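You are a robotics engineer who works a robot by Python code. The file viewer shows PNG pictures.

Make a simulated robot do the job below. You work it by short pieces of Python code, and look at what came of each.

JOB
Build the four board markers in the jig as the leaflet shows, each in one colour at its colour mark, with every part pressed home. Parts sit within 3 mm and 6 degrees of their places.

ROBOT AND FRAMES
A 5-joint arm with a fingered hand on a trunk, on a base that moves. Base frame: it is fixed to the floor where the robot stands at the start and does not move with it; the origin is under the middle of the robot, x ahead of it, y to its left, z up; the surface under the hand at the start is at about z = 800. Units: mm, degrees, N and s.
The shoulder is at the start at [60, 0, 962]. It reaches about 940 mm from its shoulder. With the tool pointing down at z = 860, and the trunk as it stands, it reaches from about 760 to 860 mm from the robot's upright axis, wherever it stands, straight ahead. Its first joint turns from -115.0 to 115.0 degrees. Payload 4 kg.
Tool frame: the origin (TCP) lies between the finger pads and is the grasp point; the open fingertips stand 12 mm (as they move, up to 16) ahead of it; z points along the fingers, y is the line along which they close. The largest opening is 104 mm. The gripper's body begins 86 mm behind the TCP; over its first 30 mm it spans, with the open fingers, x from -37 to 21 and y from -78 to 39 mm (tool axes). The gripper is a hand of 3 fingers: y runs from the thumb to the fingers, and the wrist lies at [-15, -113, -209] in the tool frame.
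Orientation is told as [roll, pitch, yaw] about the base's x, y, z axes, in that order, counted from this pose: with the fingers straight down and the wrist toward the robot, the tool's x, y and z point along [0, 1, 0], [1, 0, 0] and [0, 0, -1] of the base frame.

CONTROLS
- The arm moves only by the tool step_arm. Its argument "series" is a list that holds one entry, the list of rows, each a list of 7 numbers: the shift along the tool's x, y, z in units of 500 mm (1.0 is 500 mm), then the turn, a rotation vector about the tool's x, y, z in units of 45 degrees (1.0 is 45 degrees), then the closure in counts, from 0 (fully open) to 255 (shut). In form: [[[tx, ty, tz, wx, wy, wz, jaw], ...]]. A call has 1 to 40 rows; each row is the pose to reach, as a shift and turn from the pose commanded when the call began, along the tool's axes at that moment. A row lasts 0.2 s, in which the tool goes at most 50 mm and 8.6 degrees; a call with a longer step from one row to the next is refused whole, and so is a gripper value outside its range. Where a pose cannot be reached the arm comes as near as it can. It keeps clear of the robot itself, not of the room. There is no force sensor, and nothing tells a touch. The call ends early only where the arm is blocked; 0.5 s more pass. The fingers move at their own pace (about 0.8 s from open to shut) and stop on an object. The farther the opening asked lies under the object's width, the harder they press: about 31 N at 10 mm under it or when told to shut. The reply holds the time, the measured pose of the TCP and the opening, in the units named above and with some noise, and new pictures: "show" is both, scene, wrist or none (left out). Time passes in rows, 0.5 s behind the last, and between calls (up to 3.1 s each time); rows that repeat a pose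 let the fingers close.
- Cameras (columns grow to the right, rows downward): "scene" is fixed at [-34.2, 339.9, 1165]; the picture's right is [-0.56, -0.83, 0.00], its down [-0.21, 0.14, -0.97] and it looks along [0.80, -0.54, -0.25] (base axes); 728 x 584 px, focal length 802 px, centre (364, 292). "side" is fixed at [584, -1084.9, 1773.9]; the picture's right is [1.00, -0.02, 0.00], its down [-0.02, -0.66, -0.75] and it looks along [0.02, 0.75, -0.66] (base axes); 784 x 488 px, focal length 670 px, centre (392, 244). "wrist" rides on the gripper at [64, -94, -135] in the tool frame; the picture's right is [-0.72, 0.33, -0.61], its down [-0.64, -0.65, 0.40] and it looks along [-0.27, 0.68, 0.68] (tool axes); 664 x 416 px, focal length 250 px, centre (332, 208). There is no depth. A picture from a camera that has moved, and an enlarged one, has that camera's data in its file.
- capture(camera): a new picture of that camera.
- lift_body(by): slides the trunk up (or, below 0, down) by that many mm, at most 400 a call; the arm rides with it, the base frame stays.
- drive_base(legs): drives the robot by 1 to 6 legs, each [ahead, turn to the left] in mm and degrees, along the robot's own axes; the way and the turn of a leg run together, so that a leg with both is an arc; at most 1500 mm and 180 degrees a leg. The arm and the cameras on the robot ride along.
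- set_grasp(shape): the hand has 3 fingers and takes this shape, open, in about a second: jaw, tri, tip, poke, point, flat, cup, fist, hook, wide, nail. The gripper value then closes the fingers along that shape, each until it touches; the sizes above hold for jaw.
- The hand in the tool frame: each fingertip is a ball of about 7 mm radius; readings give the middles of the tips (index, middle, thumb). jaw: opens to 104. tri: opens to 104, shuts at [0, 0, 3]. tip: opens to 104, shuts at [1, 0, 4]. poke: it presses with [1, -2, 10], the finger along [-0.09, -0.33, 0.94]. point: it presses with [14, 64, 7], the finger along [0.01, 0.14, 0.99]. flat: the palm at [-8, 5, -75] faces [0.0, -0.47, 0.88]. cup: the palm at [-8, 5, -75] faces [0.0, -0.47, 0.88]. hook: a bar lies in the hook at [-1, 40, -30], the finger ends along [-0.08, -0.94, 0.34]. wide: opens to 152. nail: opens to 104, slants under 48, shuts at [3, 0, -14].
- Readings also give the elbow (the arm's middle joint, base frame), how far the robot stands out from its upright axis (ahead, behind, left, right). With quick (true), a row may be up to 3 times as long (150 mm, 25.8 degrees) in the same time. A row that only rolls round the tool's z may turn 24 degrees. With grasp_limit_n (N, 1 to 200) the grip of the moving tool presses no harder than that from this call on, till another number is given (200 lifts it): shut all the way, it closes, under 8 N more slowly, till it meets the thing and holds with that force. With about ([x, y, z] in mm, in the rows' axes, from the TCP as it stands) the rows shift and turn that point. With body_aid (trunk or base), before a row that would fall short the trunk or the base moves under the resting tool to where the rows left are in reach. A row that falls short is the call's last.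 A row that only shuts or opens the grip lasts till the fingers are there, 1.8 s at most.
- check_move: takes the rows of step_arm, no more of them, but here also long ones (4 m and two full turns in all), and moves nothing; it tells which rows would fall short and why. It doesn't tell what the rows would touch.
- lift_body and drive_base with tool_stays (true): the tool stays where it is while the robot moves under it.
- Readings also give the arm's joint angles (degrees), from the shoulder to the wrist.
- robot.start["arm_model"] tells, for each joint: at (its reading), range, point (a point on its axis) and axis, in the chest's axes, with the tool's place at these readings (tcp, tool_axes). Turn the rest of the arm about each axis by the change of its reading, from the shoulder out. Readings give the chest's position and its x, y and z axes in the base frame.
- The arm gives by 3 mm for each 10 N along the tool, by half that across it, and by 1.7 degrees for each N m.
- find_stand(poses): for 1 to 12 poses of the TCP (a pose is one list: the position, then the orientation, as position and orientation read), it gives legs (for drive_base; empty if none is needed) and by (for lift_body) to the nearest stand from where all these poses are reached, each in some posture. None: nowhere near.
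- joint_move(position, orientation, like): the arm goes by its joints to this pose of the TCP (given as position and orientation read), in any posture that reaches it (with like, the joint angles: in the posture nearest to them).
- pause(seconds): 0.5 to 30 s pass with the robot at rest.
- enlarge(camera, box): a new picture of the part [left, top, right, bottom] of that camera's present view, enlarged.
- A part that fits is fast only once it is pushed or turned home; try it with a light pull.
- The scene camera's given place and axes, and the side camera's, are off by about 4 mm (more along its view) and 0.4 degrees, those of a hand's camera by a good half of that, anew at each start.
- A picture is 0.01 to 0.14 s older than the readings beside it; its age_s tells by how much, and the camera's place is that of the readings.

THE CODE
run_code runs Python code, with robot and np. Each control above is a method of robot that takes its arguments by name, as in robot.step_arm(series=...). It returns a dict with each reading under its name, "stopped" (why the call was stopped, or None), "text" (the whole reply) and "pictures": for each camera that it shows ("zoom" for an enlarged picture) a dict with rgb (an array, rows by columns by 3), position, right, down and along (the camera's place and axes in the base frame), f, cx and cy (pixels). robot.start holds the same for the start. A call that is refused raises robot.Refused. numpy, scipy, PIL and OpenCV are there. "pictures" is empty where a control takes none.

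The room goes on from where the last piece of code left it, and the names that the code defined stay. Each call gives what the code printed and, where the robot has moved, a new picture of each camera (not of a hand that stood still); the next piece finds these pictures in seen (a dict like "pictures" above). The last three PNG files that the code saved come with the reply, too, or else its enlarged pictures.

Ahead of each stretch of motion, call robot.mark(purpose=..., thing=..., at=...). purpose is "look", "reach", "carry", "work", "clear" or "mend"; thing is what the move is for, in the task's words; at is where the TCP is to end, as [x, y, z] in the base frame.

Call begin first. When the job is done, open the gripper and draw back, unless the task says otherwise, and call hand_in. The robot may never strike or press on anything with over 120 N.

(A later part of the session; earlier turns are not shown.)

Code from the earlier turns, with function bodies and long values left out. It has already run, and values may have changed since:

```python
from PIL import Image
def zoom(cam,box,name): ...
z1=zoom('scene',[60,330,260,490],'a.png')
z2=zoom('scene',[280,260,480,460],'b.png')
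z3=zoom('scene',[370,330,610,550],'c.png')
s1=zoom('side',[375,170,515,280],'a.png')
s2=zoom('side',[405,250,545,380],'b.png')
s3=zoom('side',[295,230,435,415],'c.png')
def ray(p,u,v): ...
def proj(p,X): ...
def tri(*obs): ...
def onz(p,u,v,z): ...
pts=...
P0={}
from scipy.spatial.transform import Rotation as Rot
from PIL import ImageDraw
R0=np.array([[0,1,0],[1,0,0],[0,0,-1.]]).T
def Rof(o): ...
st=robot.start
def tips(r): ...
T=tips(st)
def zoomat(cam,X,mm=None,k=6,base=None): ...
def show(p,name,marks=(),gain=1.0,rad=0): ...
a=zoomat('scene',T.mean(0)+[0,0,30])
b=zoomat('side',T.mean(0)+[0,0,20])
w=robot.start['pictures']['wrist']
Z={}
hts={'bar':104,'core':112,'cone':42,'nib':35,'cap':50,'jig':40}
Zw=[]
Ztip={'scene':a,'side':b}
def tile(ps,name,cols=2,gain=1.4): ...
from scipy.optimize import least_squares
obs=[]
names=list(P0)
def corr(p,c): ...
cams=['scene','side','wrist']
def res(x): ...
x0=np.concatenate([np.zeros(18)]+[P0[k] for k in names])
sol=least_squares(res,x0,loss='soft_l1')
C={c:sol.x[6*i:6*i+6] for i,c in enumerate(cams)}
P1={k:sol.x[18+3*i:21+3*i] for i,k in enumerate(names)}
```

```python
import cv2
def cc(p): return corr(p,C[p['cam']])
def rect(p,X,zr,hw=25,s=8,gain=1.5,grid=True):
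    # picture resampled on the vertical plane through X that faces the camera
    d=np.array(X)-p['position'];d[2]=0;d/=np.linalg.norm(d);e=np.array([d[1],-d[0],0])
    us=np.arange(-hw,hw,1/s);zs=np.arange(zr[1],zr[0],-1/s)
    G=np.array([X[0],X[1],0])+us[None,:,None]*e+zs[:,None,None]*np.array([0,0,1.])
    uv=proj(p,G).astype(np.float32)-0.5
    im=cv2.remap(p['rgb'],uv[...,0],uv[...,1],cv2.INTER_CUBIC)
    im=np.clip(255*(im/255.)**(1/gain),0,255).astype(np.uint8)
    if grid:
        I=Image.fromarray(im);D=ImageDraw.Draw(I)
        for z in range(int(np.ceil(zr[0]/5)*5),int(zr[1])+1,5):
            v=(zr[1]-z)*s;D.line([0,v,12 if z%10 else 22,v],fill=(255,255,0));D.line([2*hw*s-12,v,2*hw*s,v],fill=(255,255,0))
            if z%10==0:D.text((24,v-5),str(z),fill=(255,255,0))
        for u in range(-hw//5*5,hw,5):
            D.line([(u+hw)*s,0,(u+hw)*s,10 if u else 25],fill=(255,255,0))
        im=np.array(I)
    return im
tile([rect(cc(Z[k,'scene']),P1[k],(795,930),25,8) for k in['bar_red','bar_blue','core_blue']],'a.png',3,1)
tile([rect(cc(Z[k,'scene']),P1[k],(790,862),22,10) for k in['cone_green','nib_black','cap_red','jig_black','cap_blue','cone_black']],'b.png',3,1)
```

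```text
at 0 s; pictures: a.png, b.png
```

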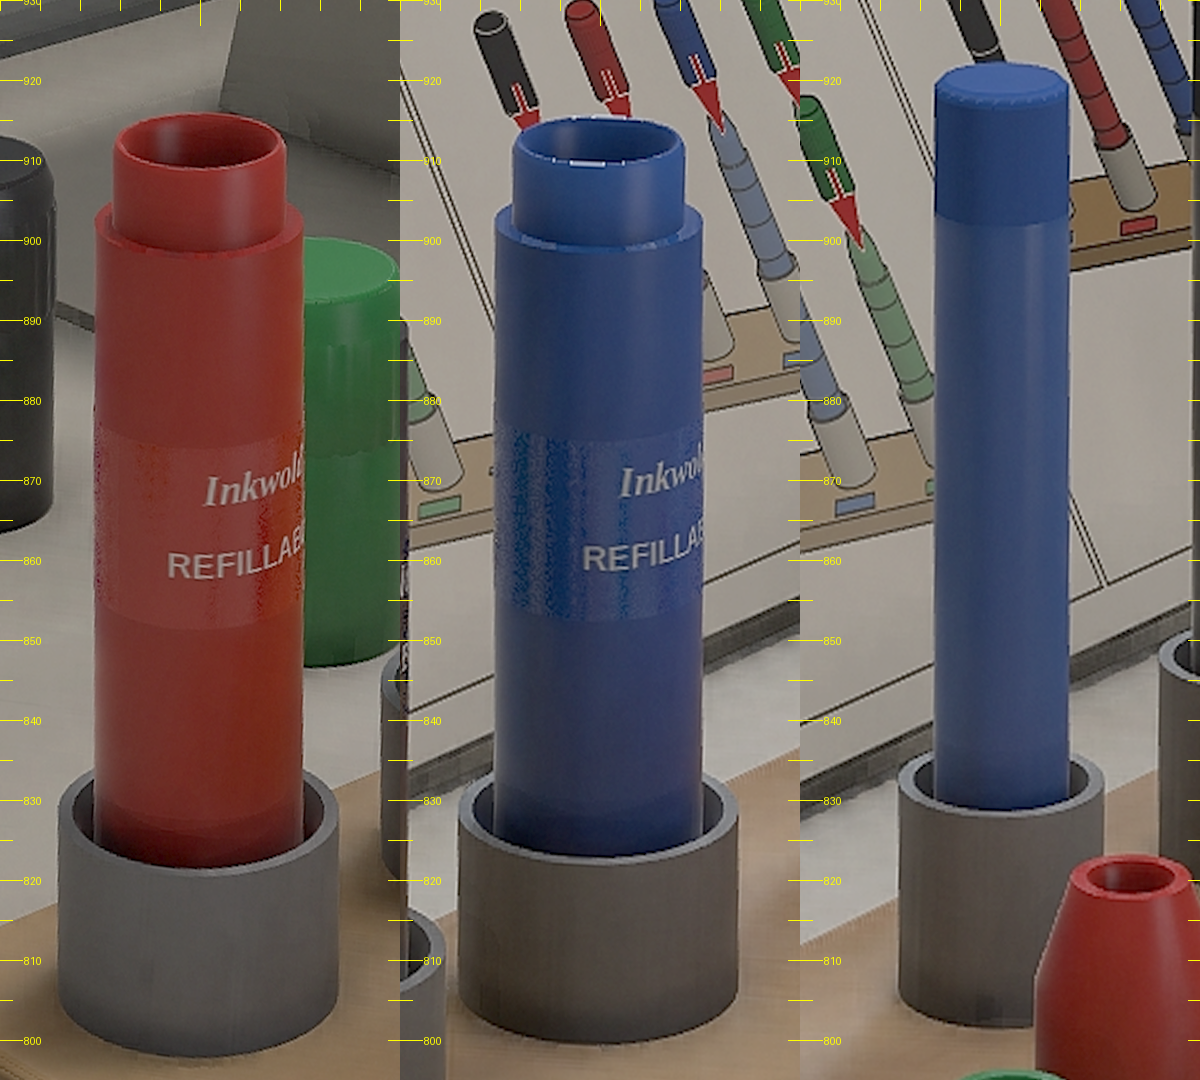

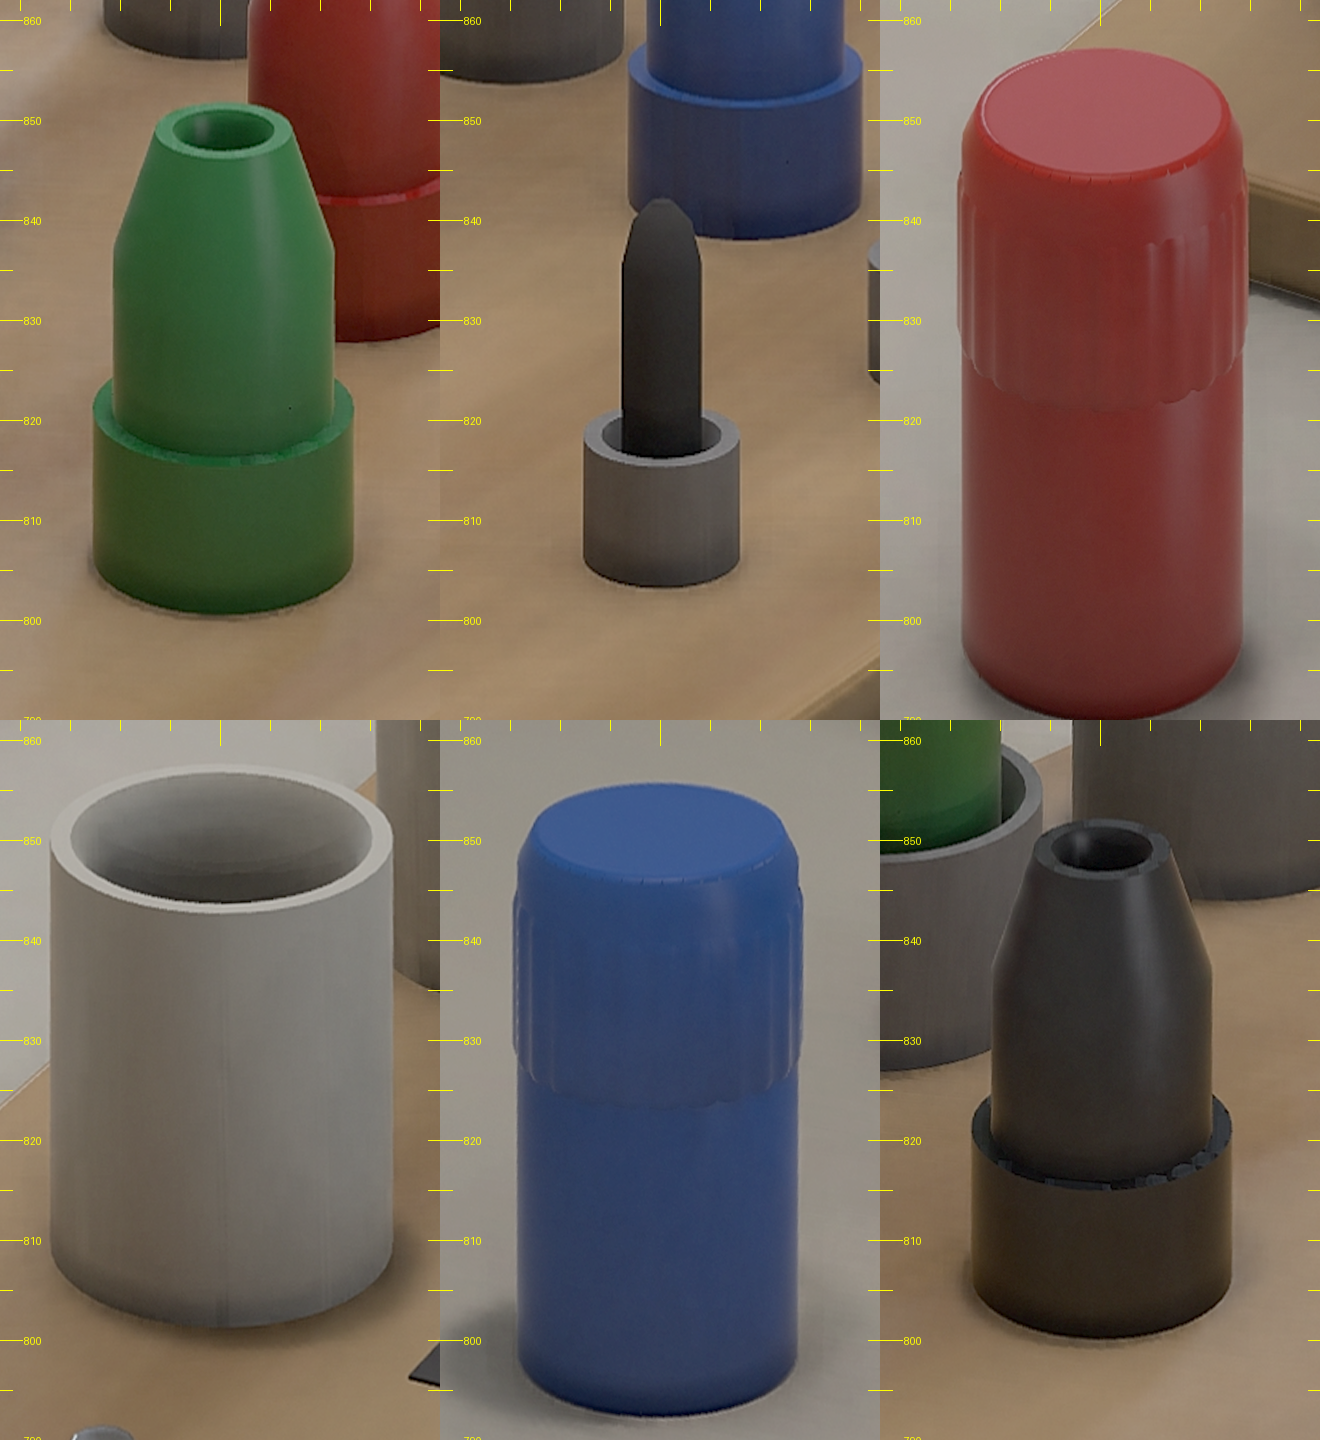

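```python
for i in range(4):
    r=robot.capture(camera='wrist');p=r['pictures']['wrist'];print(p['position'],np.round(p['along'],5).tolist(),[k for k in r if k not in('pictures','text')])
print(r['text'])
AM=st['arm_model']
TA=np.array(AM['tool_axes']).T; tcp0=np.array(AM['tcp'])
w_t=TA.T@(np.array(AM['point'][5])-tcp0); a7_t=TA.T@np.array(AM['axis'][6]); print(w_t,a7_t.tolist(),TA.T@(np.array(AM['point'][6])-tcp0))
S_xy=np.array([60.,0])
def align(a,b):
    a=a/np.linalg.norm(a);b=b/np.linalg.norm(b);v=np.cross(a,b);s=np.linalg.norm(v)
    return np.eye(3) if s<1e-12 else Rot.from_rotvec(v/s*np.arctan2(s,a@b)).as_matrix()
def Rz(a): return Rot.from_euler('z',a).as_matrix()
UP=np.array([0,0,1.])
def pose_for(P,p_t=(0,0,0),a_t=(0,0,-1.),up=UP):
    # reachable tool pose that puts tool point p_t at P with the tool direction a_t along up
    Ra=align(R0@np.array(a_t,float),UP)@R0;Ru=align(UP,np.array(up,float));psi=np.arctan2(P[1],P[0]-60)
    for i in range(30):
        R=Ru@Rz(psi)@Ra;pos=np.array(P,float)-R@np.array(p_t,float);W=pos+R@w_t;A=R@a7_t
        e=np.arctan2(W[1]-S_xy[1],W[0]-S_xy[0])-np.arctan2(A[1],A[0]);psi+=0.7*e
    return pos,R
def rows_of(poses,jaws,base):
    p0,Rb=base;rows=[]
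    for (p,R),j in zip(poses,jaws):
        rows.append([*(Rb.T@(p-p0)/500),*(np.degrees(Rot.from_matrix(Rb.T@R).as_rotvec())/45),float(j)])
    return [[[float(v) for v in r] for r in rows]]
cmd=(tcp0+np.array(st['chest position']),Rot.from_matrix(TA).as_matrix())
for k in ['bar_red','bar_blue','core_black','core_green','core_red','cap_red','cap_black','nib_green','jig_black']:
    r=robot.check_move(series=rows_of([pose_for(P1[k]+[0,0,-10])],[0],cmd));print(k,r['text'])
```

```text
[ 539.7 -235.6 1155.1] [0.4099, -0.6109, -0.6773] ['stopped', 'taken']
[ 539.7 -235.6 1155.1] [0.4099, -0.6109, -0.6773] ['stopped', 'taken']
[ 539.7 -235.6 1155.1] [0.4099, -0.6109, -0.6773] ['stopped', 'taken']
[ 539.7 -235.6 1155.1] [0.4099, -0.6109, -0.6773] ['stopped', 'taken']
taken
[ -15.11 -113.5  -209.17] [4.397000000003603e-05, 0.60178124, 0.79864028] [ -15.16  -71.35 -153.26]
bar_red every row is in reach
fingertips at the last pose, as now bent (base frame): [[714.0, 119.0, 900.0], [717.0, 103.0, 899.0], [599.0, 96.0, 901.0]]
bar_blue every row is in reach
fingertips at the last pose, as now bent (base frame): [[778.0, -48.0, 899.0], [777.0, -65.0, 898.0], [661.0, -42.0, 900.0]]
core_black every row is in reach
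fingertips at the last pose, as now bent (base frame): [[826.0, -173.0, 906.0], [823.0, -189.0, 905.0], [711.0, -150.0, 908.0]]
core_green every row is in reach
fingertips at the last pose, as now bent (base frame): [[846.0, -227.0, 906.0], [842.0, -244.0, 905.0], [733.0, -197.0, 907.0]]
core_red would fall short: row 1 (row 1: the arm is stretched; short by 8.0 mm and 0.0 degrees; the last pose is in reach with the trunk moved by 50.0 mm; with body_aid the robot looks for a place from which the rows are in reach)
fingertips at the last pose, as now bent (base frame): [[867.0, -281.0, 906.0], [862.0, -297.0, 905.0], [755.0, -245.0, 907.0]]
cap_red would fall short: row 1 (row 1: the arm can't take that pose from this posture; short by 226.0 mm and 18.0 degrees; another posture of the arm reaches the last pose; with body_aid the robot looks for a place from which the rows are in reach)
fingertips at the last pose, as now bent (base frame): [[510.0, -27.0, 838.0], [509.0, -44.0, 837.0], [393.0, -20.0, 839.0]]
cap_black every row is in reach
fingertips at the last pose, as now bent (base frame): [[885.0, 96.0, 838.0], [888.0, 79.0, 837.0], [770.0, 80.0, 839.0]]
nib_green every row is in reach
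fingertips at the last pose, as now bent (base frame): [[782.0, -320.0, 829.0], [775.0, -336.0, 828.0], [674.0, -275.0, 830.0]]
jig_black every row is in reach
fingertips at the last pose, as now bent (base frame): [[570.0, -140.0, 838.0], [565.0, -156.0, 837.0], [456.0, -110.0, 839.0]]
at 0 s; pictures: scene, wrist, side
```

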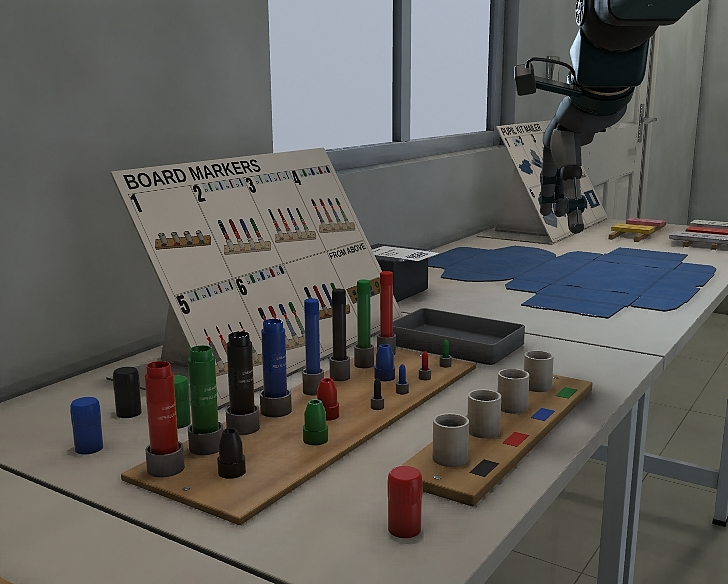

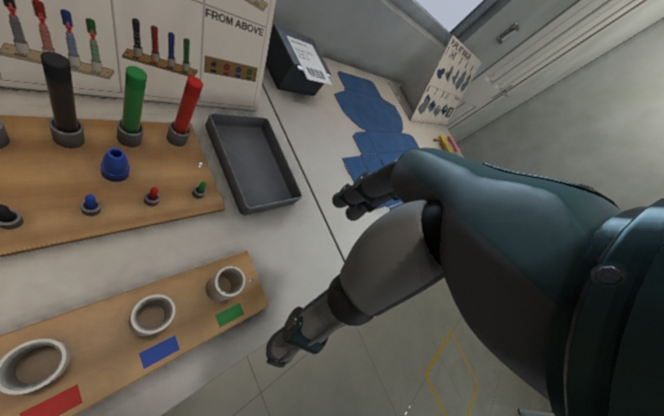

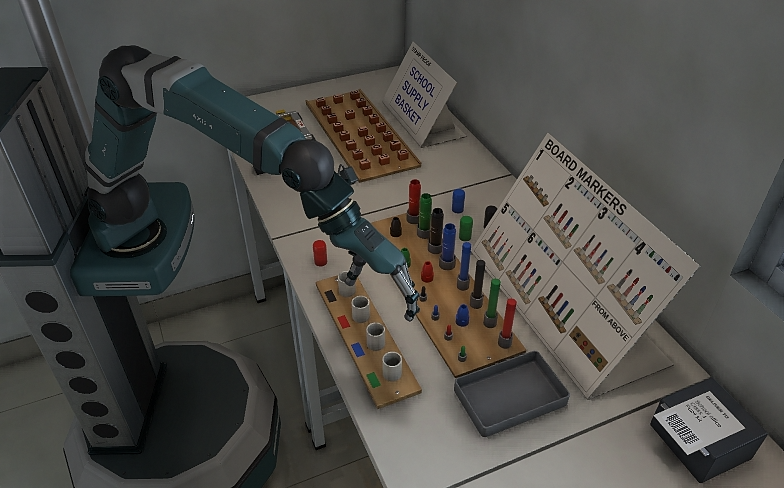

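```python
from scipy.ndimage import map_coordinates,gaussian_filter
# outlines: sil = (z0,r0,z1,r1); rim = (z,r,'full'|'front'|'back'); z from the part's foot
MOD={
'bar':dict(L=106,sil=[(1,13,96,13),(97,10.8,106,10.8)],rim=[(106,10.8,'full'),(96,13,'front'),(0,12.6,'front')]),
'core':dict(L=113,sil=[(1,8.4,112,8.4)],rim=[(112.6,8.2,'back'),(0,8.0,'front')]),
'cone':dict(L=43,sil=[(0,13,15,13),(18,11,30.5,11),(31.5,10.8,43,7)],rim=[(43,7,'full'),(43,5,'full'),(0,13,'front'),(15,13,'front')]),
'nib':dict(L=35.6,sil=[(1,4,29.5,4),(30,3.9,34,2.7)],rim=[(35,1.8,'back'),(0,3.5,'front')]),
'cap':dict(L=53,sil=[(1,14,27,14),(29,14.5,46,14.5)],rim=[(53,12.3,'back'),(0,13.6,'front')]),
'jig':dict(L=40,sil=[(0,17,40,17)],rim=[(40,17,'full'),(40,15,'full'),(0,17,'front')]),
}
def outline(p,t,B,ax,zr=(-1,999),n=1.5):
    m=MOD[t];ax=ax/np.linalg.norm(ax);pts=[];tan=[]
    d=p['position']-(B+ax*m['L']/2);d=d-ax*(d@ax);D=np.linalg.norm(d);d/=D;e=np.cross(ax,d)
    for z0,r0,z1,r1 in m['sil']:
        k=max(3,int((z1-z0)/n));s=np.linspace(0,1,k);z=z0+(z1-z0)*s;r=r0+(r1-r0)*s;ok=(z>=zr[0])&(z<=zr[1])
        h=(p['position']-B)@ax-z;c=np.clip((r+h*(r1-r0)/(z1-z0))/D,-.95,.95)
        for sg in(1,-1):
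            u=c[:,None]*d+sg*np.sqrt(1-c*c)[:,None]*e
            pts.append((B+z[:,None]*ax+r[:,None]*u)[ok]);tan.append((ax+(r1-r0)/(z1-z0)*u)[ok])
    for z,r,w in m['rim']:
        if not zr[0]<=z<=zr[1]: continue
        k=max(6,int(np.pi*r/n*1.5))
        a={'full':np.linspace(0,2*np.pi,2*k,endpoint=False),'front':np.linspace(-1.4,1.4,k),'back':np.pi+np.linspace(-1.4,1.4,k)}[w]
        pts.append(B+z*ax+r*(np.cos(a)[:,None]*d+np.sin(a)[:,None]*e));tan.append(-np.sin(a)[:,None]*d+np.cos(a)[:,None]*e)
    pts=np.concatenate(pts);tan=np.concatenate(tan);uv=proj(p,pts);tt=proj(p,pts+0.1*tan)-uv;tt/=np.linalg.norm(tt,axis=1)[:,None]+1e-12
    return pts,uv,np.stack([-tt[:,1],tt[:,0]],1)
def grads(p):
    if 'G' not in p:
        im=(p['rgb']/255.)**0.6
        p['G']=np.stack([np.stack([gaussian_filter(im[...,c],1.1,order=o) for c in range(3)],-1) for o in((0,1),(1,0))],-1).astype(np.float32)
    return p['G']
def edge(p,uv,nr):
    G=grads(p);H,W=G.shape[:2];sh=uv.shape[:-1]
    x=(uv[...,0]-0.5).astype(np.float32).reshape(-1,sh[-1]);y=(uv[...,1]-0.5).astype(np.float32).reshape(-1,sh[-1])
    gx=cv2.remap(np.ascontiguousarray(G[...,0]),x,y,cv2.INTER_LINEAR).reshape(*sh,3);gy=cv2.remap(np.ascontiguousarray(G[...,1]),x,y,cv2.INTER_LINEAR).reshape(*sh,3)
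    return np.linalg.norm(gx*nr[...,:1]+gy*nr[...,1:],axis=-1)
def fit(ps,t,B,ax=UP,zr=(-1,999),free=(1,1,1,1,1),search=3.0,sig=(3,3,3,3,3),occ=None,zp=None):
    # pose of a part from its outline in the pictures ps; returns foot, axis, share of outline found per picture
    zrs=zr if isinstance(zr,list) else [zr]*len(ps)
    B=np.array(B,float);ax=np.array(ax,float)/np.linalg.norm(ax);L=MOD[t]['L'];zp=L/2 if zp is None else zp;free=np.array(free,bool);sig=np.array(sig,float)
    def pose(x):
        a=ax+np.array([np.radians(x[3]),np.radians(x[4]),0]);a/=np.linalg.norm(a);return B+ax*zp+x[:3]-a*zp,a
    def tables(x,w):
        b,a=pose(x);out=[]
        for p,z in zip(ps,zrs):
            P,uv,nr=outline(p,t,b,a,z);sc=p['f']/((b+a*zp-p['position'])@p['along']);H,W=p['rgb'].shape[:2]
            ok=(uv[:,0]>3)&(uv[:,0]<W-3)&(uv[:,1]>3)&(uv[:,1]<H-3)
            if occ is not None: ok&=~occ(p,P)
            P,uv,nr=P[ok],uv[ok],nr[ok]
            if len(P)<3: out.append(None);continue
            s=np.arange(-w,w+1e-6,0.05);E=edge(p,uv[:,None]+nr[:,None]*s[None,:,None]*sc,np.broadcast_to(nr[:,None],(len(P),len(s),2)))
            J=np.zeros((len(P),5));h=(P-(b+a*zp))@a
            for i in range(3): J[:,i]=((proj(p,P+0.1*np.eye(3)[i])-uv)*nr).sum(1)/0.1/sc
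            for i in range(2):
                om=np.cross(UP,np.eye(3)[i])*np.radians(0.1);J[:,3+i]=((proj(p,P+np.cross(om,P-(b+a*zp)))-uv)*nr).sum(1)/0.1/sc
            out.append((s,E,J,sc))
        return out
    x=np.zeros(5);rng=np.random.default_rng(0)
    if search>0:
        w=search*1.5+3;tb=[q for q in tables(x,w) if q];J=np.concatenate([q[2] for q in tb]);E=np.concatenate([np.tanh(q[1]/0.015) for q in tb]);s=tb[0][0];idx=np.arange(len(J))
        mu=np.zeros(5);sd=free*sig/3*search/1.5;best=None
        for it,bl in enumerate([14,10,7,5,4,3,3]):
            Eb=gaussian_filter(E,(0,bl));N=4000
            X=(mu+rng.normal(size=(N,5))*sd) if best is None else best[rng.integers(len(best),size=N)]+rng.normal(size=(N,5))*sd*0.6**it
            k=np.clip(np.rint((X@J.T+w)/0.05).astype(int),0,len(s)-1);sc=Eb[idx[None],k].mean(1)-0.004*((X/sig)**2).sum(1)
            best=X[np.argsort(-sc)[:max(5,80>>it)]]
        x=best[0].copy()
    for w in(1.0,0.7,0.5,0.5):
        tb=tables(x,w);A=np.diag(1/sig**2*0.3)+np.diag(~free*1e9);b=-x/sig**2*0.3;q=[]
        for e in tb:
            if e is None: q.append(0);continue
            s,E,J,sc=e;k=np.argmax(E*np.exp(-(s/w)**2/2),1);ok=(k>0)&(k<len(s)-1);Em=E[np.arange(len(k)),k]
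            k2=np.argmax(E*(np.abs(s[None]-s[k][:,None])<0.3),1);ok&=(k2>0)&(k2<len(s)-1)
            d=s[k2];wt=ok*np.tanh(Em/0.015)**2/(1+(d/(0.5*w))**2)
            A+=J.T@(J*wt[:,None]);b+=J.T@(d*wt);q.append(float(np.mean(ok&(np.abs(d)<0.35)&(Em>0.006))))
        x=x+np.linalg.solve(A,b)
    b,a=pose(x);return b,a,np.round(q,2)
def overlay(p,items,gain=1.5,crop=None):
    im=Image.fromarray(np.clip(255*(p['rgb']/255.)**(1/gain),0,255).astype(np.uint8));d=ImageDraw.Draw(im)
    for t,B,ax in items:
        for u,v in outline(p,t,np.array(B),np.array(ax))[1]: d.point([u-.5,v-.5],fill=(255,255,0));d.point([u+.5,v-.5],fill=(255,255,0))
    return np.array(im)
def tilt(a): return np.round(np.degrees(np.array(a)[:2]/a[2]),2)
F={}
for k in names:
    t=k.split('_')[0]
    if t in MOD:
        ps=[cc(Z[k,c]) for c in('scene','side')]
        zr={'bar':(28,999),'core':(32,999),'nib':(15,999)}.get(t,(-1,999))
        b,a_,q=fit(ps,t,P1[k]-[0,0,MOD[t]['L']],zr=zr,free=(1,1,1,0,0),search=1);F[k]=b
        b2,a2,q2=fit(ps,t,b,zr=zr,search=0)
        print(k,b,b+[0,0,MOD[t]['L']]-P1[k],q,tilt(a2))
tile([overlay(cc(Z[k,c]),[(k.split('_')[0],F[k],UP)]) for k in('bar_black','nib_red','cap_green') for c in('scene','side')],'a.png',2,1)
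```

```text
bar_red [657.39 104.82 806.22] [ 0.01  0.1  -0.28] [0.83 0.59] [ 0.32 -0.23]
bar_green [678.35  53.8  806.19] [-0.31 -0.02 -0.25] [0.8  0.64] [ 0.19 -0.2 ]
bar_black [699.51   2.74 806.1 ] [ 0.45 -0.22 -0.27] [0.86 0.66] [ 0.33 -0.21]
bar_blue [720.48 -48.28 806.07] [ 0.88 -0.23 -0.41] [0.86 0.68] [ 0.25 -0.22]
core_blue [ 747.43 -113.35  807.22] [ 0.08 -0.31  0.65] [0.98 0.98] [ 0.04 -0.08]
core_black [ 768.56 -164.39  807.12] [ 0.03 -0.15  0.6 ] [0.95 0.98] [ 0.03 -0.09]
core_green [ 789.61 -215.42  807.1 ] [ 0.29 -0.13  0.64] [0.96 0.96] [0.03 0.02]
core_red [ 810.74 -266.46  807.02] [ 0.19 -0.29  0.53] [0.96 0.97] [0.06 0.09]
cone_black [614.39  55.93 806.22] [ 0.24 -0.25  0.01] [0.81 0.69] [-0.09 -0.31]
cone_green [629.98 -46.   806.11] [ 0.08 -0.39 -0.08] [0.81 0.6 ] [ 0.12 -0.06]
cone_red [675.7  -88.46 806.  ] [ 0.12 -0.3  -0.12] [0.67 0.81] [-0.06 -0.68]
cone_blue [ 736.26 -210.11  805.93] [-0.03  0.07 -0.24] [0.81 0.82] [-0.06 -0.25]
nib_black [ 663.81 -147.88  806.35] [ 0.   -0.08  0.26] [1.   0.94] [-0.17 -0.12]
nib_blue [ 684.95 -198.97  806.3 ] [ 0.04 -0.22  0.21] [1.   0.94] [-0.1   0.36]
nib_red [ 706.02 -249.97  806.37] [ 0.24 -0.36  0.26] [1.   0.94] [-0.03  0.54]
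nib_green [ 727.12 -301.01  806.3 ] [ 0.2 -0.5  0.2] [1.   0.84] [-0.05  0.77]
cap_blue [762.03 148.76 798.01] [ 0.35  0.16 -0.19] [0.94 0.89] [ 0.08 -0.12]
cap_black [829.05  84.56 797.89] [ 0.83 -0.31 -0.25] [0.9  0.51] [ 0.15 -0.17]
cap_green [769.14  49.26 798.03] [ 0.64  1.78 -0.19] [0.64 0.93] [ 0.04 -0.56]
cap_red [451.24 -26.25 798.48] [-0.35  0.22  0.38] [0.98 0.66] [-0.1   0.09]
jig_black [ 511.33 -126.74  811.07] [-1.19  1.05  0.35] [0.97 0.51] [-0.19 -0.08]
jig_red [ 540.25 -196.19  811.03] [-0.45  0.84  0.27] [0.85 0.95] [-0.06  0.11]
jig_blue [ 569.03 -265.71  810.94] [ 0.41 -0.37  0.13] [0.78 0.94] [-0.07  0.08]
jig_green [ 597.85 -335.18  810.82] [ 0.5  -0.    0.09] [0.68 0.95] [-0.05 -0.03]
at 0 s; pictures: a.png
```

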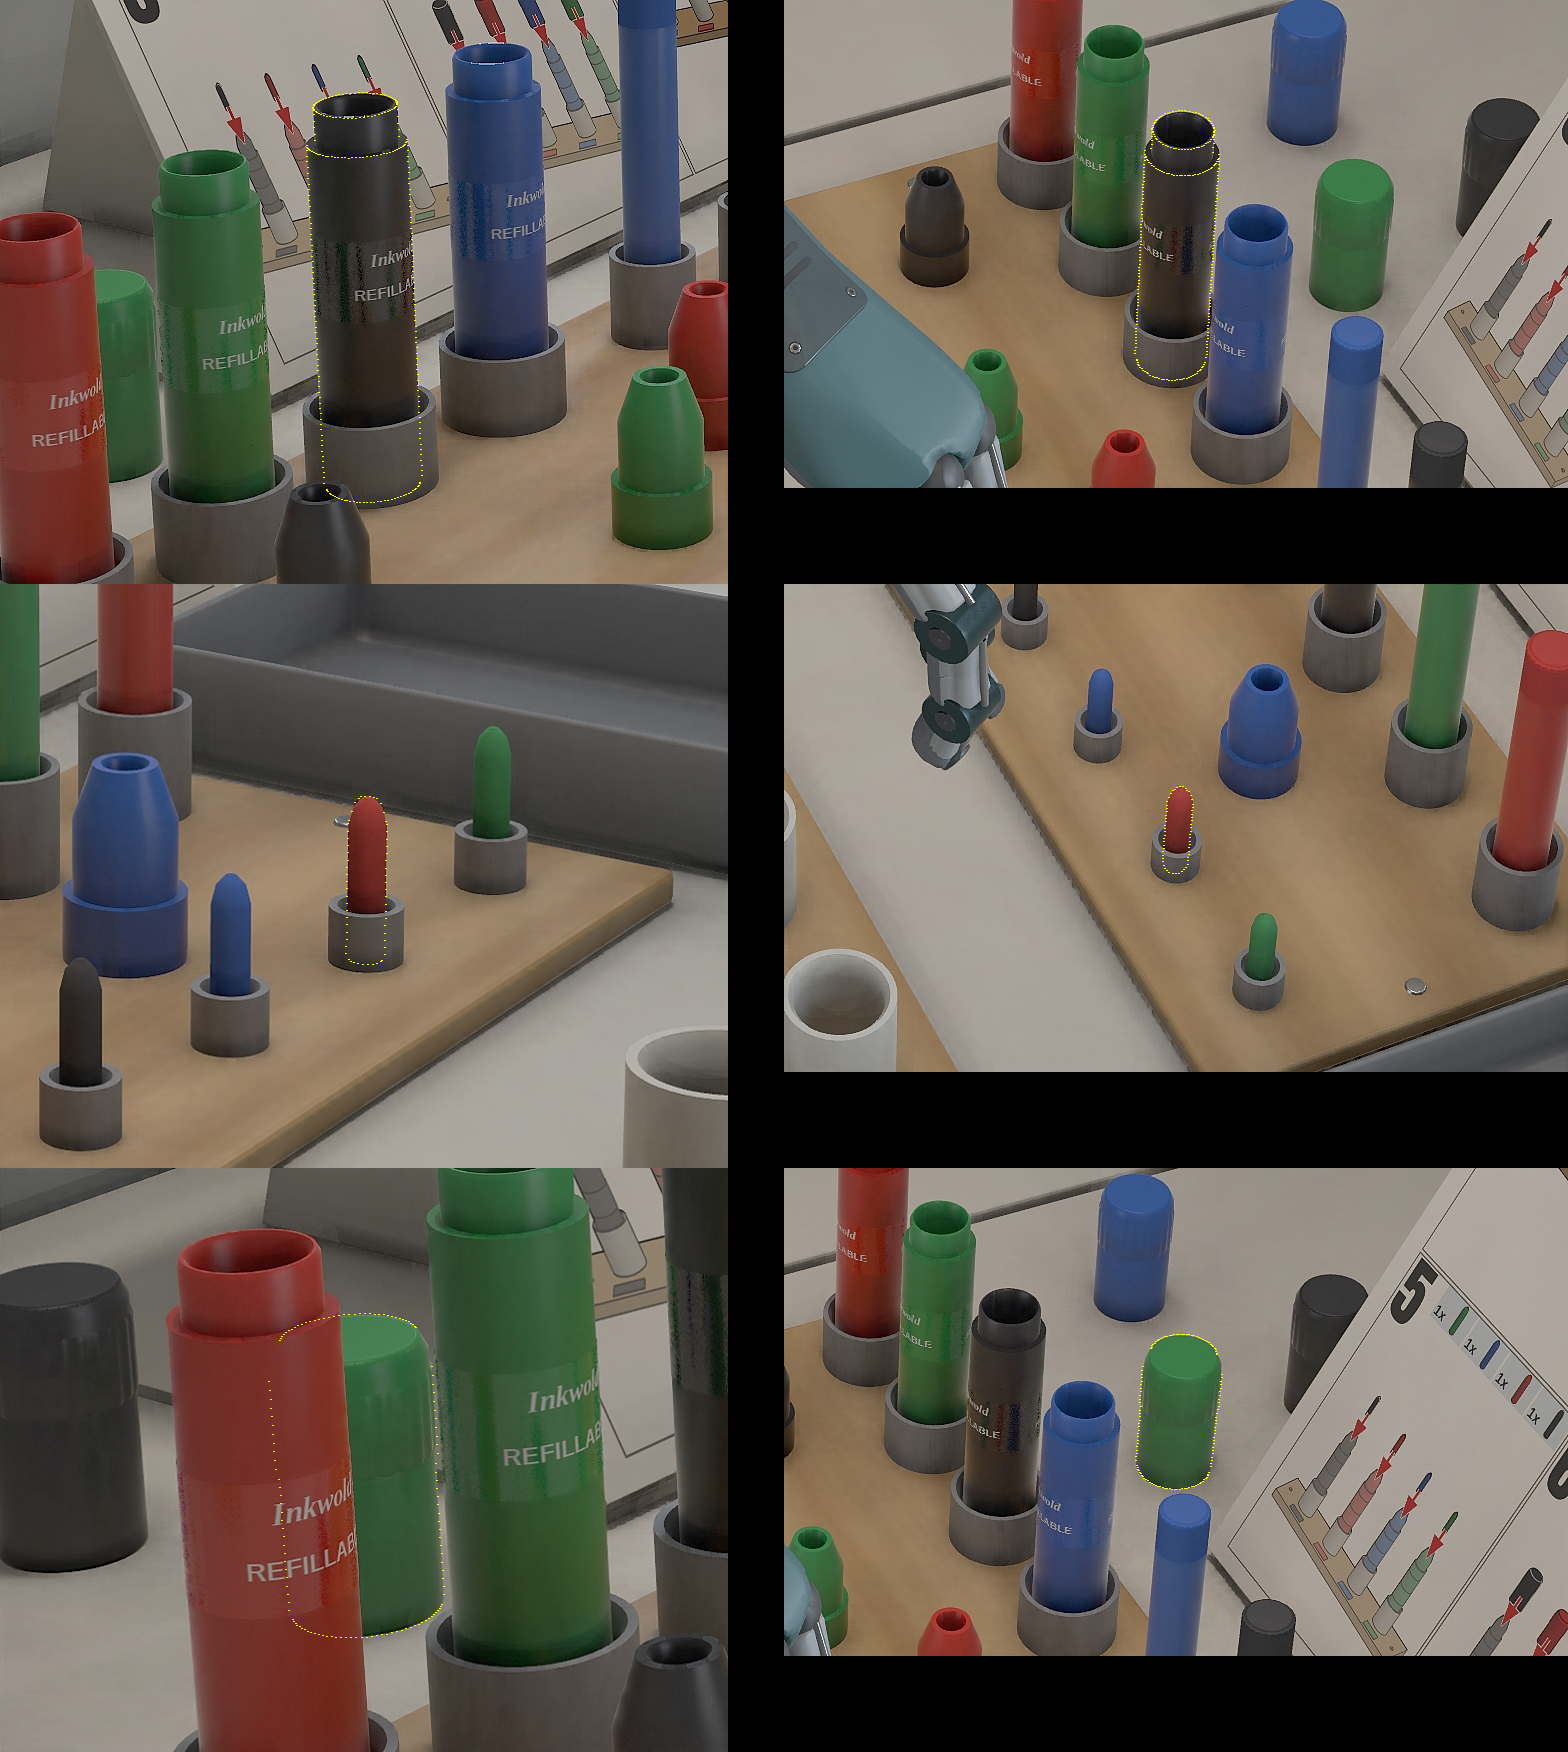

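```python
MOD['core']['L']=113.8;MOD['core']['sil']=[(1,8.4,113,8.4)];MOD['core']['rim']=[(113.4,8.2,'back'),(0,8.0,'front')]
for k in F:
    if k.startswith('core'):F[k][2]-=0.8
ZR={'bar':(28,999),'core':(32,999),'nib':(15,999)}
OBS=[]   # name, picture, u, v, sigma
WV=[]    # wrist views
def wview(r): WV.append(dict(R=Rof(r['orientation']),p=np.array(r['position'])));return len(WV)-1
def wcorr(p,m,n=np.zeros(6)):
    V=WV[p['view']];q=corr(p,np.r_[V['R']@m[:3],V['R']@m[3:]])
    Rn=Rot.from_rotvec(np.radians(n[3:])).as_matrix();q=corr(q,np.r_[n[:3]+(Rn-np.eye(3))@(q['position']-V['p']),n[3:]]);return q
v0=wview(st)
for p in Zw:p['view']=v0
Mw=np.r_[WV[0]['R'].T@C['wrist'][:3],WV[0]['R'].T@C['wrist'][3:]];NW={0:np.zeros(6)}
def cc(p): return wcorr(p,Mw,NW.get(p['view'],np.zeros(6))) if p['cam']=='wrist' else corr(p,C[p['cam']])
def addobs(k,p,sig=1.0,search=1,zr=None):
    t=k.split('_')[0];q=cc(p);b,a_,g=fit([q],t,F[k],zr=zr or ZR.get(t,(-1,999)),free=(1,1,1,0,0),search=search,sig=(1.5,1.5,1.5,1,1))
    u,v=proj(q,b+[0,0,MOD[t]['L']*0.7]);OBS.append((k,{a:b for a,b in p.items() if a not in('rgb','G')},u,v,sig));return b-F[k],g
for k in F:
    for c in('scene','side'):
        if (k,c) in(('cap_green','scene'),('cap_black','side'),('jig_black','side')):s=3
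        else:s=1
        addobs(k,Z[k,c],s)
for k,i in[('core_black',0),('core_green',0),('core_red',0),('cone_blue',1),('nib_blue',1),('nib_red',1),('nib_green',1),('jig_blue',2),('jig_green',2),('jig_red',3)]:
    print(k,addobs(k,Zw[i],0.8))
FIX=[] # known points seen: X, picture,u,v,sigma
FIX+=[(T[0],Ztip['scene'],274,392,3),(T[1],Ztip['scene'],360,399,3),(T[1],Ztip['side'],514,392,3)]
TOOLPTS=[(T[0],Zw[4],360.5,180.5,1.5),(T[1],Zw[4],402,217,1.5)]
rowsK={'bar':(['red','green','black','blue'],55),'core':(['blue','black','green','red'],55),'nib':(['black','blue','red','green'],55),'jig':(['black','red','blue','green'],75)}
def BA():
    global C,Mw,NW,F
    ks=list(F);nv=len(WV)
    def un(x): return {'scene':x[:6],'side':x[6:12]},x[12:18],{i:x[18+6*i:24+6*i] for i in range(nv)},{k:x[18+6*nv+3*i:21+6*nv+3*i] for i,k in enumerate(ks)}
    def res(x):
        Cc,m,N,P=un(x);r=[];cache={}
        def cam(p):
            if id(p) not in cache: cache[id(p)]=wcorr(p,m,N[p['view']]) if p['cam']=='wrist' else corr(p,Cc[p['cam']])
            return cache[id(p)]
        for k,p,u,v,s in OBS: r+=list((proj(cam(p),P[k]+[0,0,MOD[k.split('_')[0]]['L']*0.7])-[u,v])/s)
        for X,p,u,v,s in FIX: r+=list((proj(cam(p),X)-[u,v])/s)
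        for X,p,u,v,s in TOOLPTS: r+=list((proj(wcorr(p,m),X)-[u,v])/s)
        for c in Cc: r+=list(Cc[c][:3]/3.5)+list(Cc[c][3:]/0.3)
        r+=list(m[:3]/1.5)+list(m[3:]/0.2)
        for n in N.values(): r+=list(n[:3]/0.3)+list(n[3:]/0.1)
        for t in MOD:
            zz=np.array([P[k][2] for k in ks if k.startswith(t+'_')]);r+=list((zz-zz.mean())/0.1)
        for t,(cs,d) in rowsK.items():
            r.append((np.linalg.norm(P[t+'_'+cs[0]]-P[t+'_'+cs[3]])-3*d)/0.15)
        return np.array(r)
    x0=np.concatenate([C['scene'],C['side'],Mw]+[NW.get(i,np.zeros(6)) for i in range(nv)]+[F[k] for k in ks])
    s=least_squares(res,x0,loss='soft_l1',max_nfev=25);C,Mw,NW,Fn=un(s.x)
    print('rms',np.sqrt((s.fun**2).mean()),C,Mw,NW)
    for k in ks: print(k,Fn[k],Fn[k]-F[k])
    F=Fn
BA()
```

```text
core_black (array([ 0.61,  0.14, -0.82]), array([0.92]))
core_green (array([ 0.6 , -0.09, -0.7 ]), array([0.92]))
core_red (array([ 1.04, -0.29, -0.82]), array([0.88]))
cone_blue (array([ 1.22, -0.19, -1.7 ]), array([0.86]))
nib_blue (array([ 0.19, -0.08, -0.04]), array([0.88]))
nib_red (array([ 0.31, -0.25,  0.05]), array([0.81]))
nib_green (array([ 0.21, -0.25,  0.06]), array([0.81]))
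jig_blue (array([-0.04, -0.24,  1.12]), array([0.94]))
jig_green (array([-0.11, -0.23,  1.17]), array([0.85]))
jig_red (array([ 0.03, -0.3 ,  0.81]), array([0.93]))
rms 0.3044109616142249 {'scene': array([ 6.01, -1.76, -2.03,  0.34, -0.07, -0.2 ]), 'side': array([-1.02,  2.84,  1.81, -0.08,  0.03,  0.22])} [-1.27  0.32  0.96  0.01 -0.06 -0.08] {0: array([-0.02, -0.09,  0.01, -0.01, -0.  ,  0.02])}
bar_red [656.65 102.4  807.48] [-0.73 -2.43  1.26]
bar_green [677.65  51.57 807.47] [-0.7  -2.22  1.28]
bar_black [698.72   0.75 807.47] [-0.79 -1.98  1.36]
bar_blue [719.68 -50.09 807.46] [-0.8  -1.81  1.39]
core_blue [ 746.61 -114.93  807.78] [-0.82 -1.58  1.37]
core_black [ 767.57 -165.67  807.77] [-0.99 -1.28  1.46]
core_green [ 788.59 -216.56  807.78] [-1.03 -1.14  1.48]
core_red [ 809.68 -267.41  807.78] [-1.05 -0.95  1.56]
cone_black [613.94  53.78 807.64] [-0.44 -2.15  1.42]
cone_green [629.59 -47.66 807.62] [-0.38 -1.67  1.51]
cone_red [675.08 -90.01 807.61] [-0.61 -1.56  1.62]
cone_blue [ 735.57 -211.34  807.62] [-0.69 -1.23  1.68]
nib_black [ 663.45 -149.23  807.94] [-0.36 -1.36  1.59]
nib_blue [ 684.47 -200.04  807.94] [-0.48 -1.06  1.64]
nib_red [ 705.56 -250.94  807.96] [-0.46 -0.97  1.59]
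nib_green [ 726.51 -301.74  807.96] [-0.62 -0.72  1.66]
cap_blue [760.76 145.87 799.76] [-1.27 -2.89  1.75]
cap_black [827.47  81.95 799.75] [-1.58 -2.61  1.86]
cap_green [768.01  46.95 799.76] [-1.12 -2.31  1.73]
cap_red [451.65 -27.71 799.76] [ 0.41 -1.46  1.27]
jig_black [ 511.72 -128.04  812.34] [ 0.38 -1.3   1.27]
jig_red [ 540.37 -197.25  812.36] [ 0.12 -1.06  1.32]
jig_blue [ 569.04 -266.62  812.35] [ 0.01 -0.92  1.41]
jig_green [ 597.75 -335.97  812.35] [-0.1  -0.78  1.53]
at 0 s; pictures: none, as the robot has not moved
```

```python
jaw_now=0.0;ref_now=(np.zeros(3),np.array([0,0,-1.]));last=st;LOG=[]
def cnt(w): return float(np.clip(255*(1-w/104),0,255))
def dense(wps,blend,vs):
    wps=[np.array(w,float) for w in wps];P=[wps[0]];V=[vs[0]]
    def line(b,v):
        a=P[-1];n=int(np.linalg.norm(b-a)/0.25)
        for s in np.linspace(0,1,n+2)[1:]:
            if np.linalg.norm(b-a)>1e-6:P.append(a+(b-a)*s);V.append(v)
    for i in range(1,len(wps)-1):
        a,b,c=wps[i-1:i+2];la=np.linalg.norm(b-P[-1]);lc=np.linalg.norm(c-b)*(1 if i==len(wps)-2 else 0.5)
        r=blend[i-1] if np.ndim(blend[i-1]) else (blend[i-1],)*2
        p0=b+(a-b)/np.linalg.norm(a-b)*min(r[0],la);p2=b+(c-b)/np.linalg.norm(c-b)*min(r[1],lc);line(p0,vs[i-1])
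        n=int((np.linalg.norm(p0-b)+np.linalg.norm(p2-b))/0.25)
        if n>0:
            for s in np.linspace(0,1,n+2)[1:]: P.append((1-s)**2*p0+2*s*(1-s)*b+s*s*p2);V.append(max(vs[i-1],vs[i]))
    line(wps[-1],vs[-1]);return np.array(P),np.array(V,float)
def timed(P,V,acc=450):
    ds=np.linalg.norm(np.diff(P,axis=0),axis=1);t=np.diff(P,axis=0)/ds[:,None]
    kap=np.r_[0,np.linalg.norm(np.diff(t,axis=0),axis=1)/ds[1:],0];V=np.minimum(V,np.maximum(np.sqrt(acc*1.3/(kap+1e-9)),25));V[0]=V[-1]=0
    for i in range(1,len(V)):V[i]=min(V[i],np.sqrt(V[i-1]**2+2*acc*ds[i-1]))
    for i in range(len(V)-2,-1,-1):V[i]=min(V[i],np.sqrt(V[i+1]**2+2*acc*0.7*ds[i]))
    tt=np.r_[0,np.cumsum(2*ds/(V[1:]+V[:-1]+1e-9))];N=max(1,int(np.ceil(tt[-1]/0.2)));ts=np.linspace(0,tt[-1],N+1)[1:]
    s=np.r_[0,np.cumsum(ds)]
    return np.stack([np.interp(ts,tt,P[:,i]) for i in range(3)],1),np.interp(ts,tt,s)/s[-1]
def smooth(x): x=np.clip(x,0,1);return x*x*(3-2*x)
def plan(wps,blend,vs,p_t=(0,0,0),a_t=(0,0,-1.),start=None,turn=(0,1),up=UP):
    # path of the tool point p_t from the commanded pose through wps; a_t comes upright within the share 'turn' of the way
    p0,Rb=cmd if start is None else start;p_t=np.array(p_t,float);a1=np.array(a_t,float);a1/=np.linalg.norm(a1);a0=Rb.T@up
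    X0=p0+Rb@p_t;Q,fr=timed(*dense([X0]+list(wps),blend,vs));out=[]
    dR=Rot.from_matrix(Rb@pose_for(X0,p_t,a0,up)[1].T).as_rotvec()
    for X,f in zip(Q,fr):
        s=smooth((f-turn[0])/(turn[1]-turn[0]));R=Rot.from_rotvec(dR*(1-s)).as_matrix()@pose_for(X,p_t,a0+(a1-a0)*s,up)[1];out.append((X-R@p_t,R))
    return out,fr
def meas(r=None):
    r=r or last;return np.array(r['position'],float),Rof(r['orientation'])
def run(poses,jaws,check=True,**kw):
    global cmd,last,jaw_now
    if np.ndim(jaws)==0:jaws=[jaws]*len(poses)
    ser=rows_of(poses,jaws,cmd)
    if check:
        c=robot.check_move(series=ser)['text']
        if not c.startswith('every row'): raise RuntimeError(c)
    r=robot.step_arm(series=ser,**kw);cmd=poses[-1];last=r;jaw_now=jaws[-1];p,R=meas(r)
    e=p-cmd[0];er=np.degrees(Rot.from_matrix(R@cmd[1].T).as_rotvec());LOG.append((cmd,r))
    print(f"t={r['time_s']} rows={len(poses)} pos={p} err={e} rot={er} w={r['width']} tips={r['fingertips']} chest={r['chest position']} stopped={r['stopped']}")
    return r
def ramp(fr,j0,j1,span=(0,1)): return [j0+(j1-j0)*float(np.clip((f-span[0])/(span[1]-span[0]),0,1)) for f in fr]
GP={'bar':(-2.5,0.9,0),'core':(-2.5,1.2,0),'cone':(-2.5,1.0,0),'nib':(-2.5,2.0,0),'cap':(-2.5,0.9,0)}
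X=F['bar_blue'].copy();X[2]=942
poses,fr=plan([[X[0],X[1],1000],X],[(150,50)],[220,120],GP['bar'])
robot.mark(purpose='reach',thing='blue barrel',at=[float(v) for v in poses[-1][0]])
r=run(poses,ramp(fr,0,cnt(48),(0.1,0.8)));print(r['text'])
```

```text
t=2.9 rows=12 pos=[717.9 -45.7 941.3] err=[-1.12  1.82 -0.7 ] rot=[ 0.13  0.29 -0.06] w=47.1 tips=[[5.7, 30.7, 4.3], [-10.5, 30.8, 3.2], [-0.4, -31.7, 2.6]] chest=[0.0, -0.0, 961.9] stopped=None
time_s: 2.9
position: [717.9, -45.7, 941.3]
orientation: [0.1, 0.3, -5.5]
width: 47.1
shape: jaw
fingertips: [[5.7, 30.7, 4.3], [-10.5, 30.8, 3.2], [-0.4, -31.7, 2.6]]
joint angles: [5.3, 29.6, 0.0, 80.6, 0.0, 32.9, 0.2]
elbow: [260.2, -17.8, 1238.1]
joints allow a turn about the tool's z of: [0.0, 0.0]
trunk travel left (down, up): [-475.0, 515.0]
robot x, y, heading: [-0.5, 0.2, -0.0]
stands out: [783.0, 286.0, 326.0, 326.0]
chest position: [0.0, -0.0, 961.9]
chest axes: [[1.0, 0.0, 0.0], [0.0, 1.0, 0.0], [0.0, 0.0, 1.0]]
at 3 s; pictures: scene, wrist, side
```

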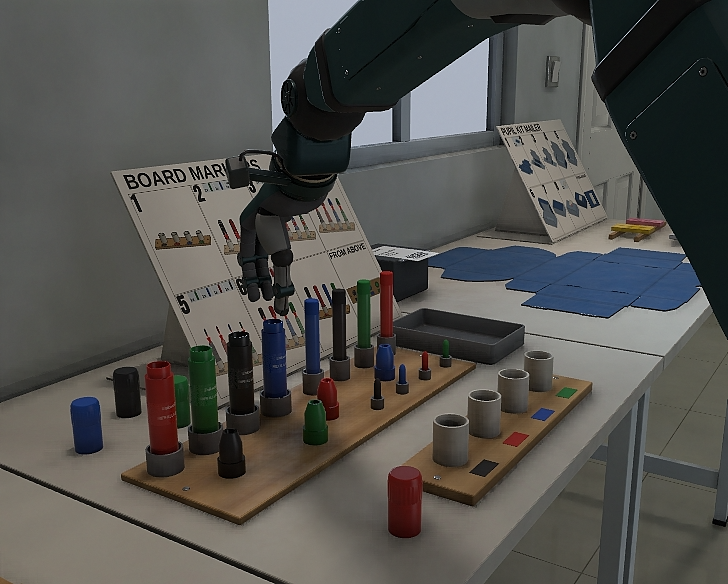

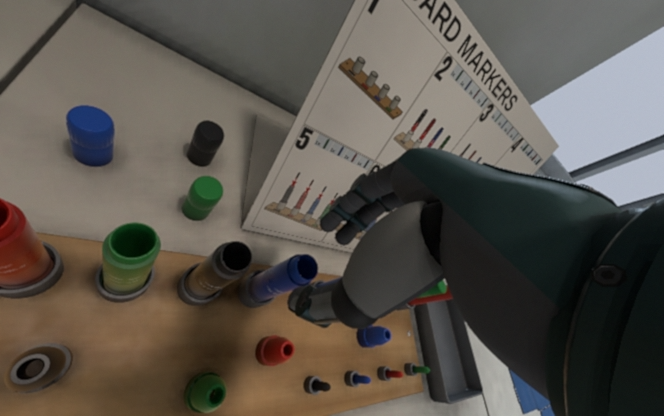

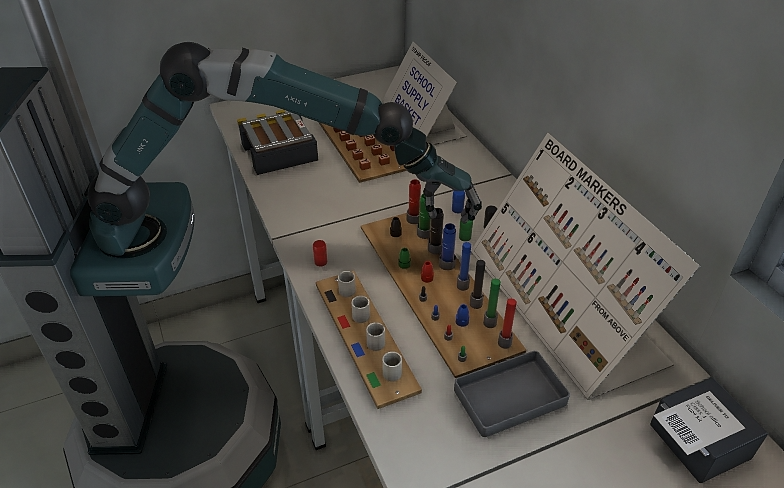

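```python
p_,R_=meas()
print(seen['wrist']['position'], R_.T@(seen['wrist']['position']-p_), Rof(st['orientation']).T@(st['pictures']['wrist']['position']-np.array(st['position'])))
def wzoom(X,k=4,view=None):
    base=robot.capture(camera='wrist')['pictures']['wrist'];q=zoomat('wrist',X,k=k,base=base);q['view']=len(WV)-1 if view is None else view;return q
v1=wview(last)
ims=[]
for k in['bar_green','bar_black','bar_blue','cap_blue','cap_black','cap_green','cone_red','cone_green','cone_blue','cone_black','nib_black','nib_blue']:
    t=k.split('_')[0];q=wzoom(F[k]+[0,0,MOD[t]['L']*0.6],k=4);print(k,addobs(k,q,1.0,search=2));ims.append(overlay(cc(q),[(t,F[k],UP)]))
print(q['position'])
tile(ims[:6],'a.png',2,1)
T1=tips(last)
a=zoomat('scene',T1.mean(0)+[0,0,10]);show(cc(a),'b.png',T1,1.5,7)
b=zoomat('side',T1.mean(0)+[0,0,10]);show(cc(b),'c.png',T1,1.5,7)
```

```text
[ 629.5   26.5 1078.3] [  63.63  -95.63 -136.39] [  65.75  -94.79 -135.33]
bar_green (array([-0.12, -1.42, -0.51]), array([0.85]))
bar_black (array([-0.19, -1.66, -0.22]), array([0.81]))
bar_blue (array([ 0.65, -2.28, -1.27]), array([0.75]))
cap_blue (array([ 0.52, -1.24, -0.35]), array([0.91]))
cap_black (array([ 1.39, -1.39, -1.04]), array([0.92]))
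cap_green (array([ 0.23, -1.74,  0.02]), array([0.84]))
cone_red (array([-0.  , -2.69, -1.13]), array([0.92]))
cone_green (array([-0.29, -2.34, -1.64]), array([0.86]))
cone_blue (array([ 0.3 , -3.64, -0.95]), array([0.72]))
cone_black (array([-0.19, -1.46, -0.63]), array([0.91]))
nib_black (array([-0.54, -1.57,  0.79]), array([0.94]))
nib_blue (array([-0.63, -1.39,  0.92]), array([0.94]))
[ 629.5   26.5 1078.3]
at 3 s; pictures: a.png, b.png, c.png
```

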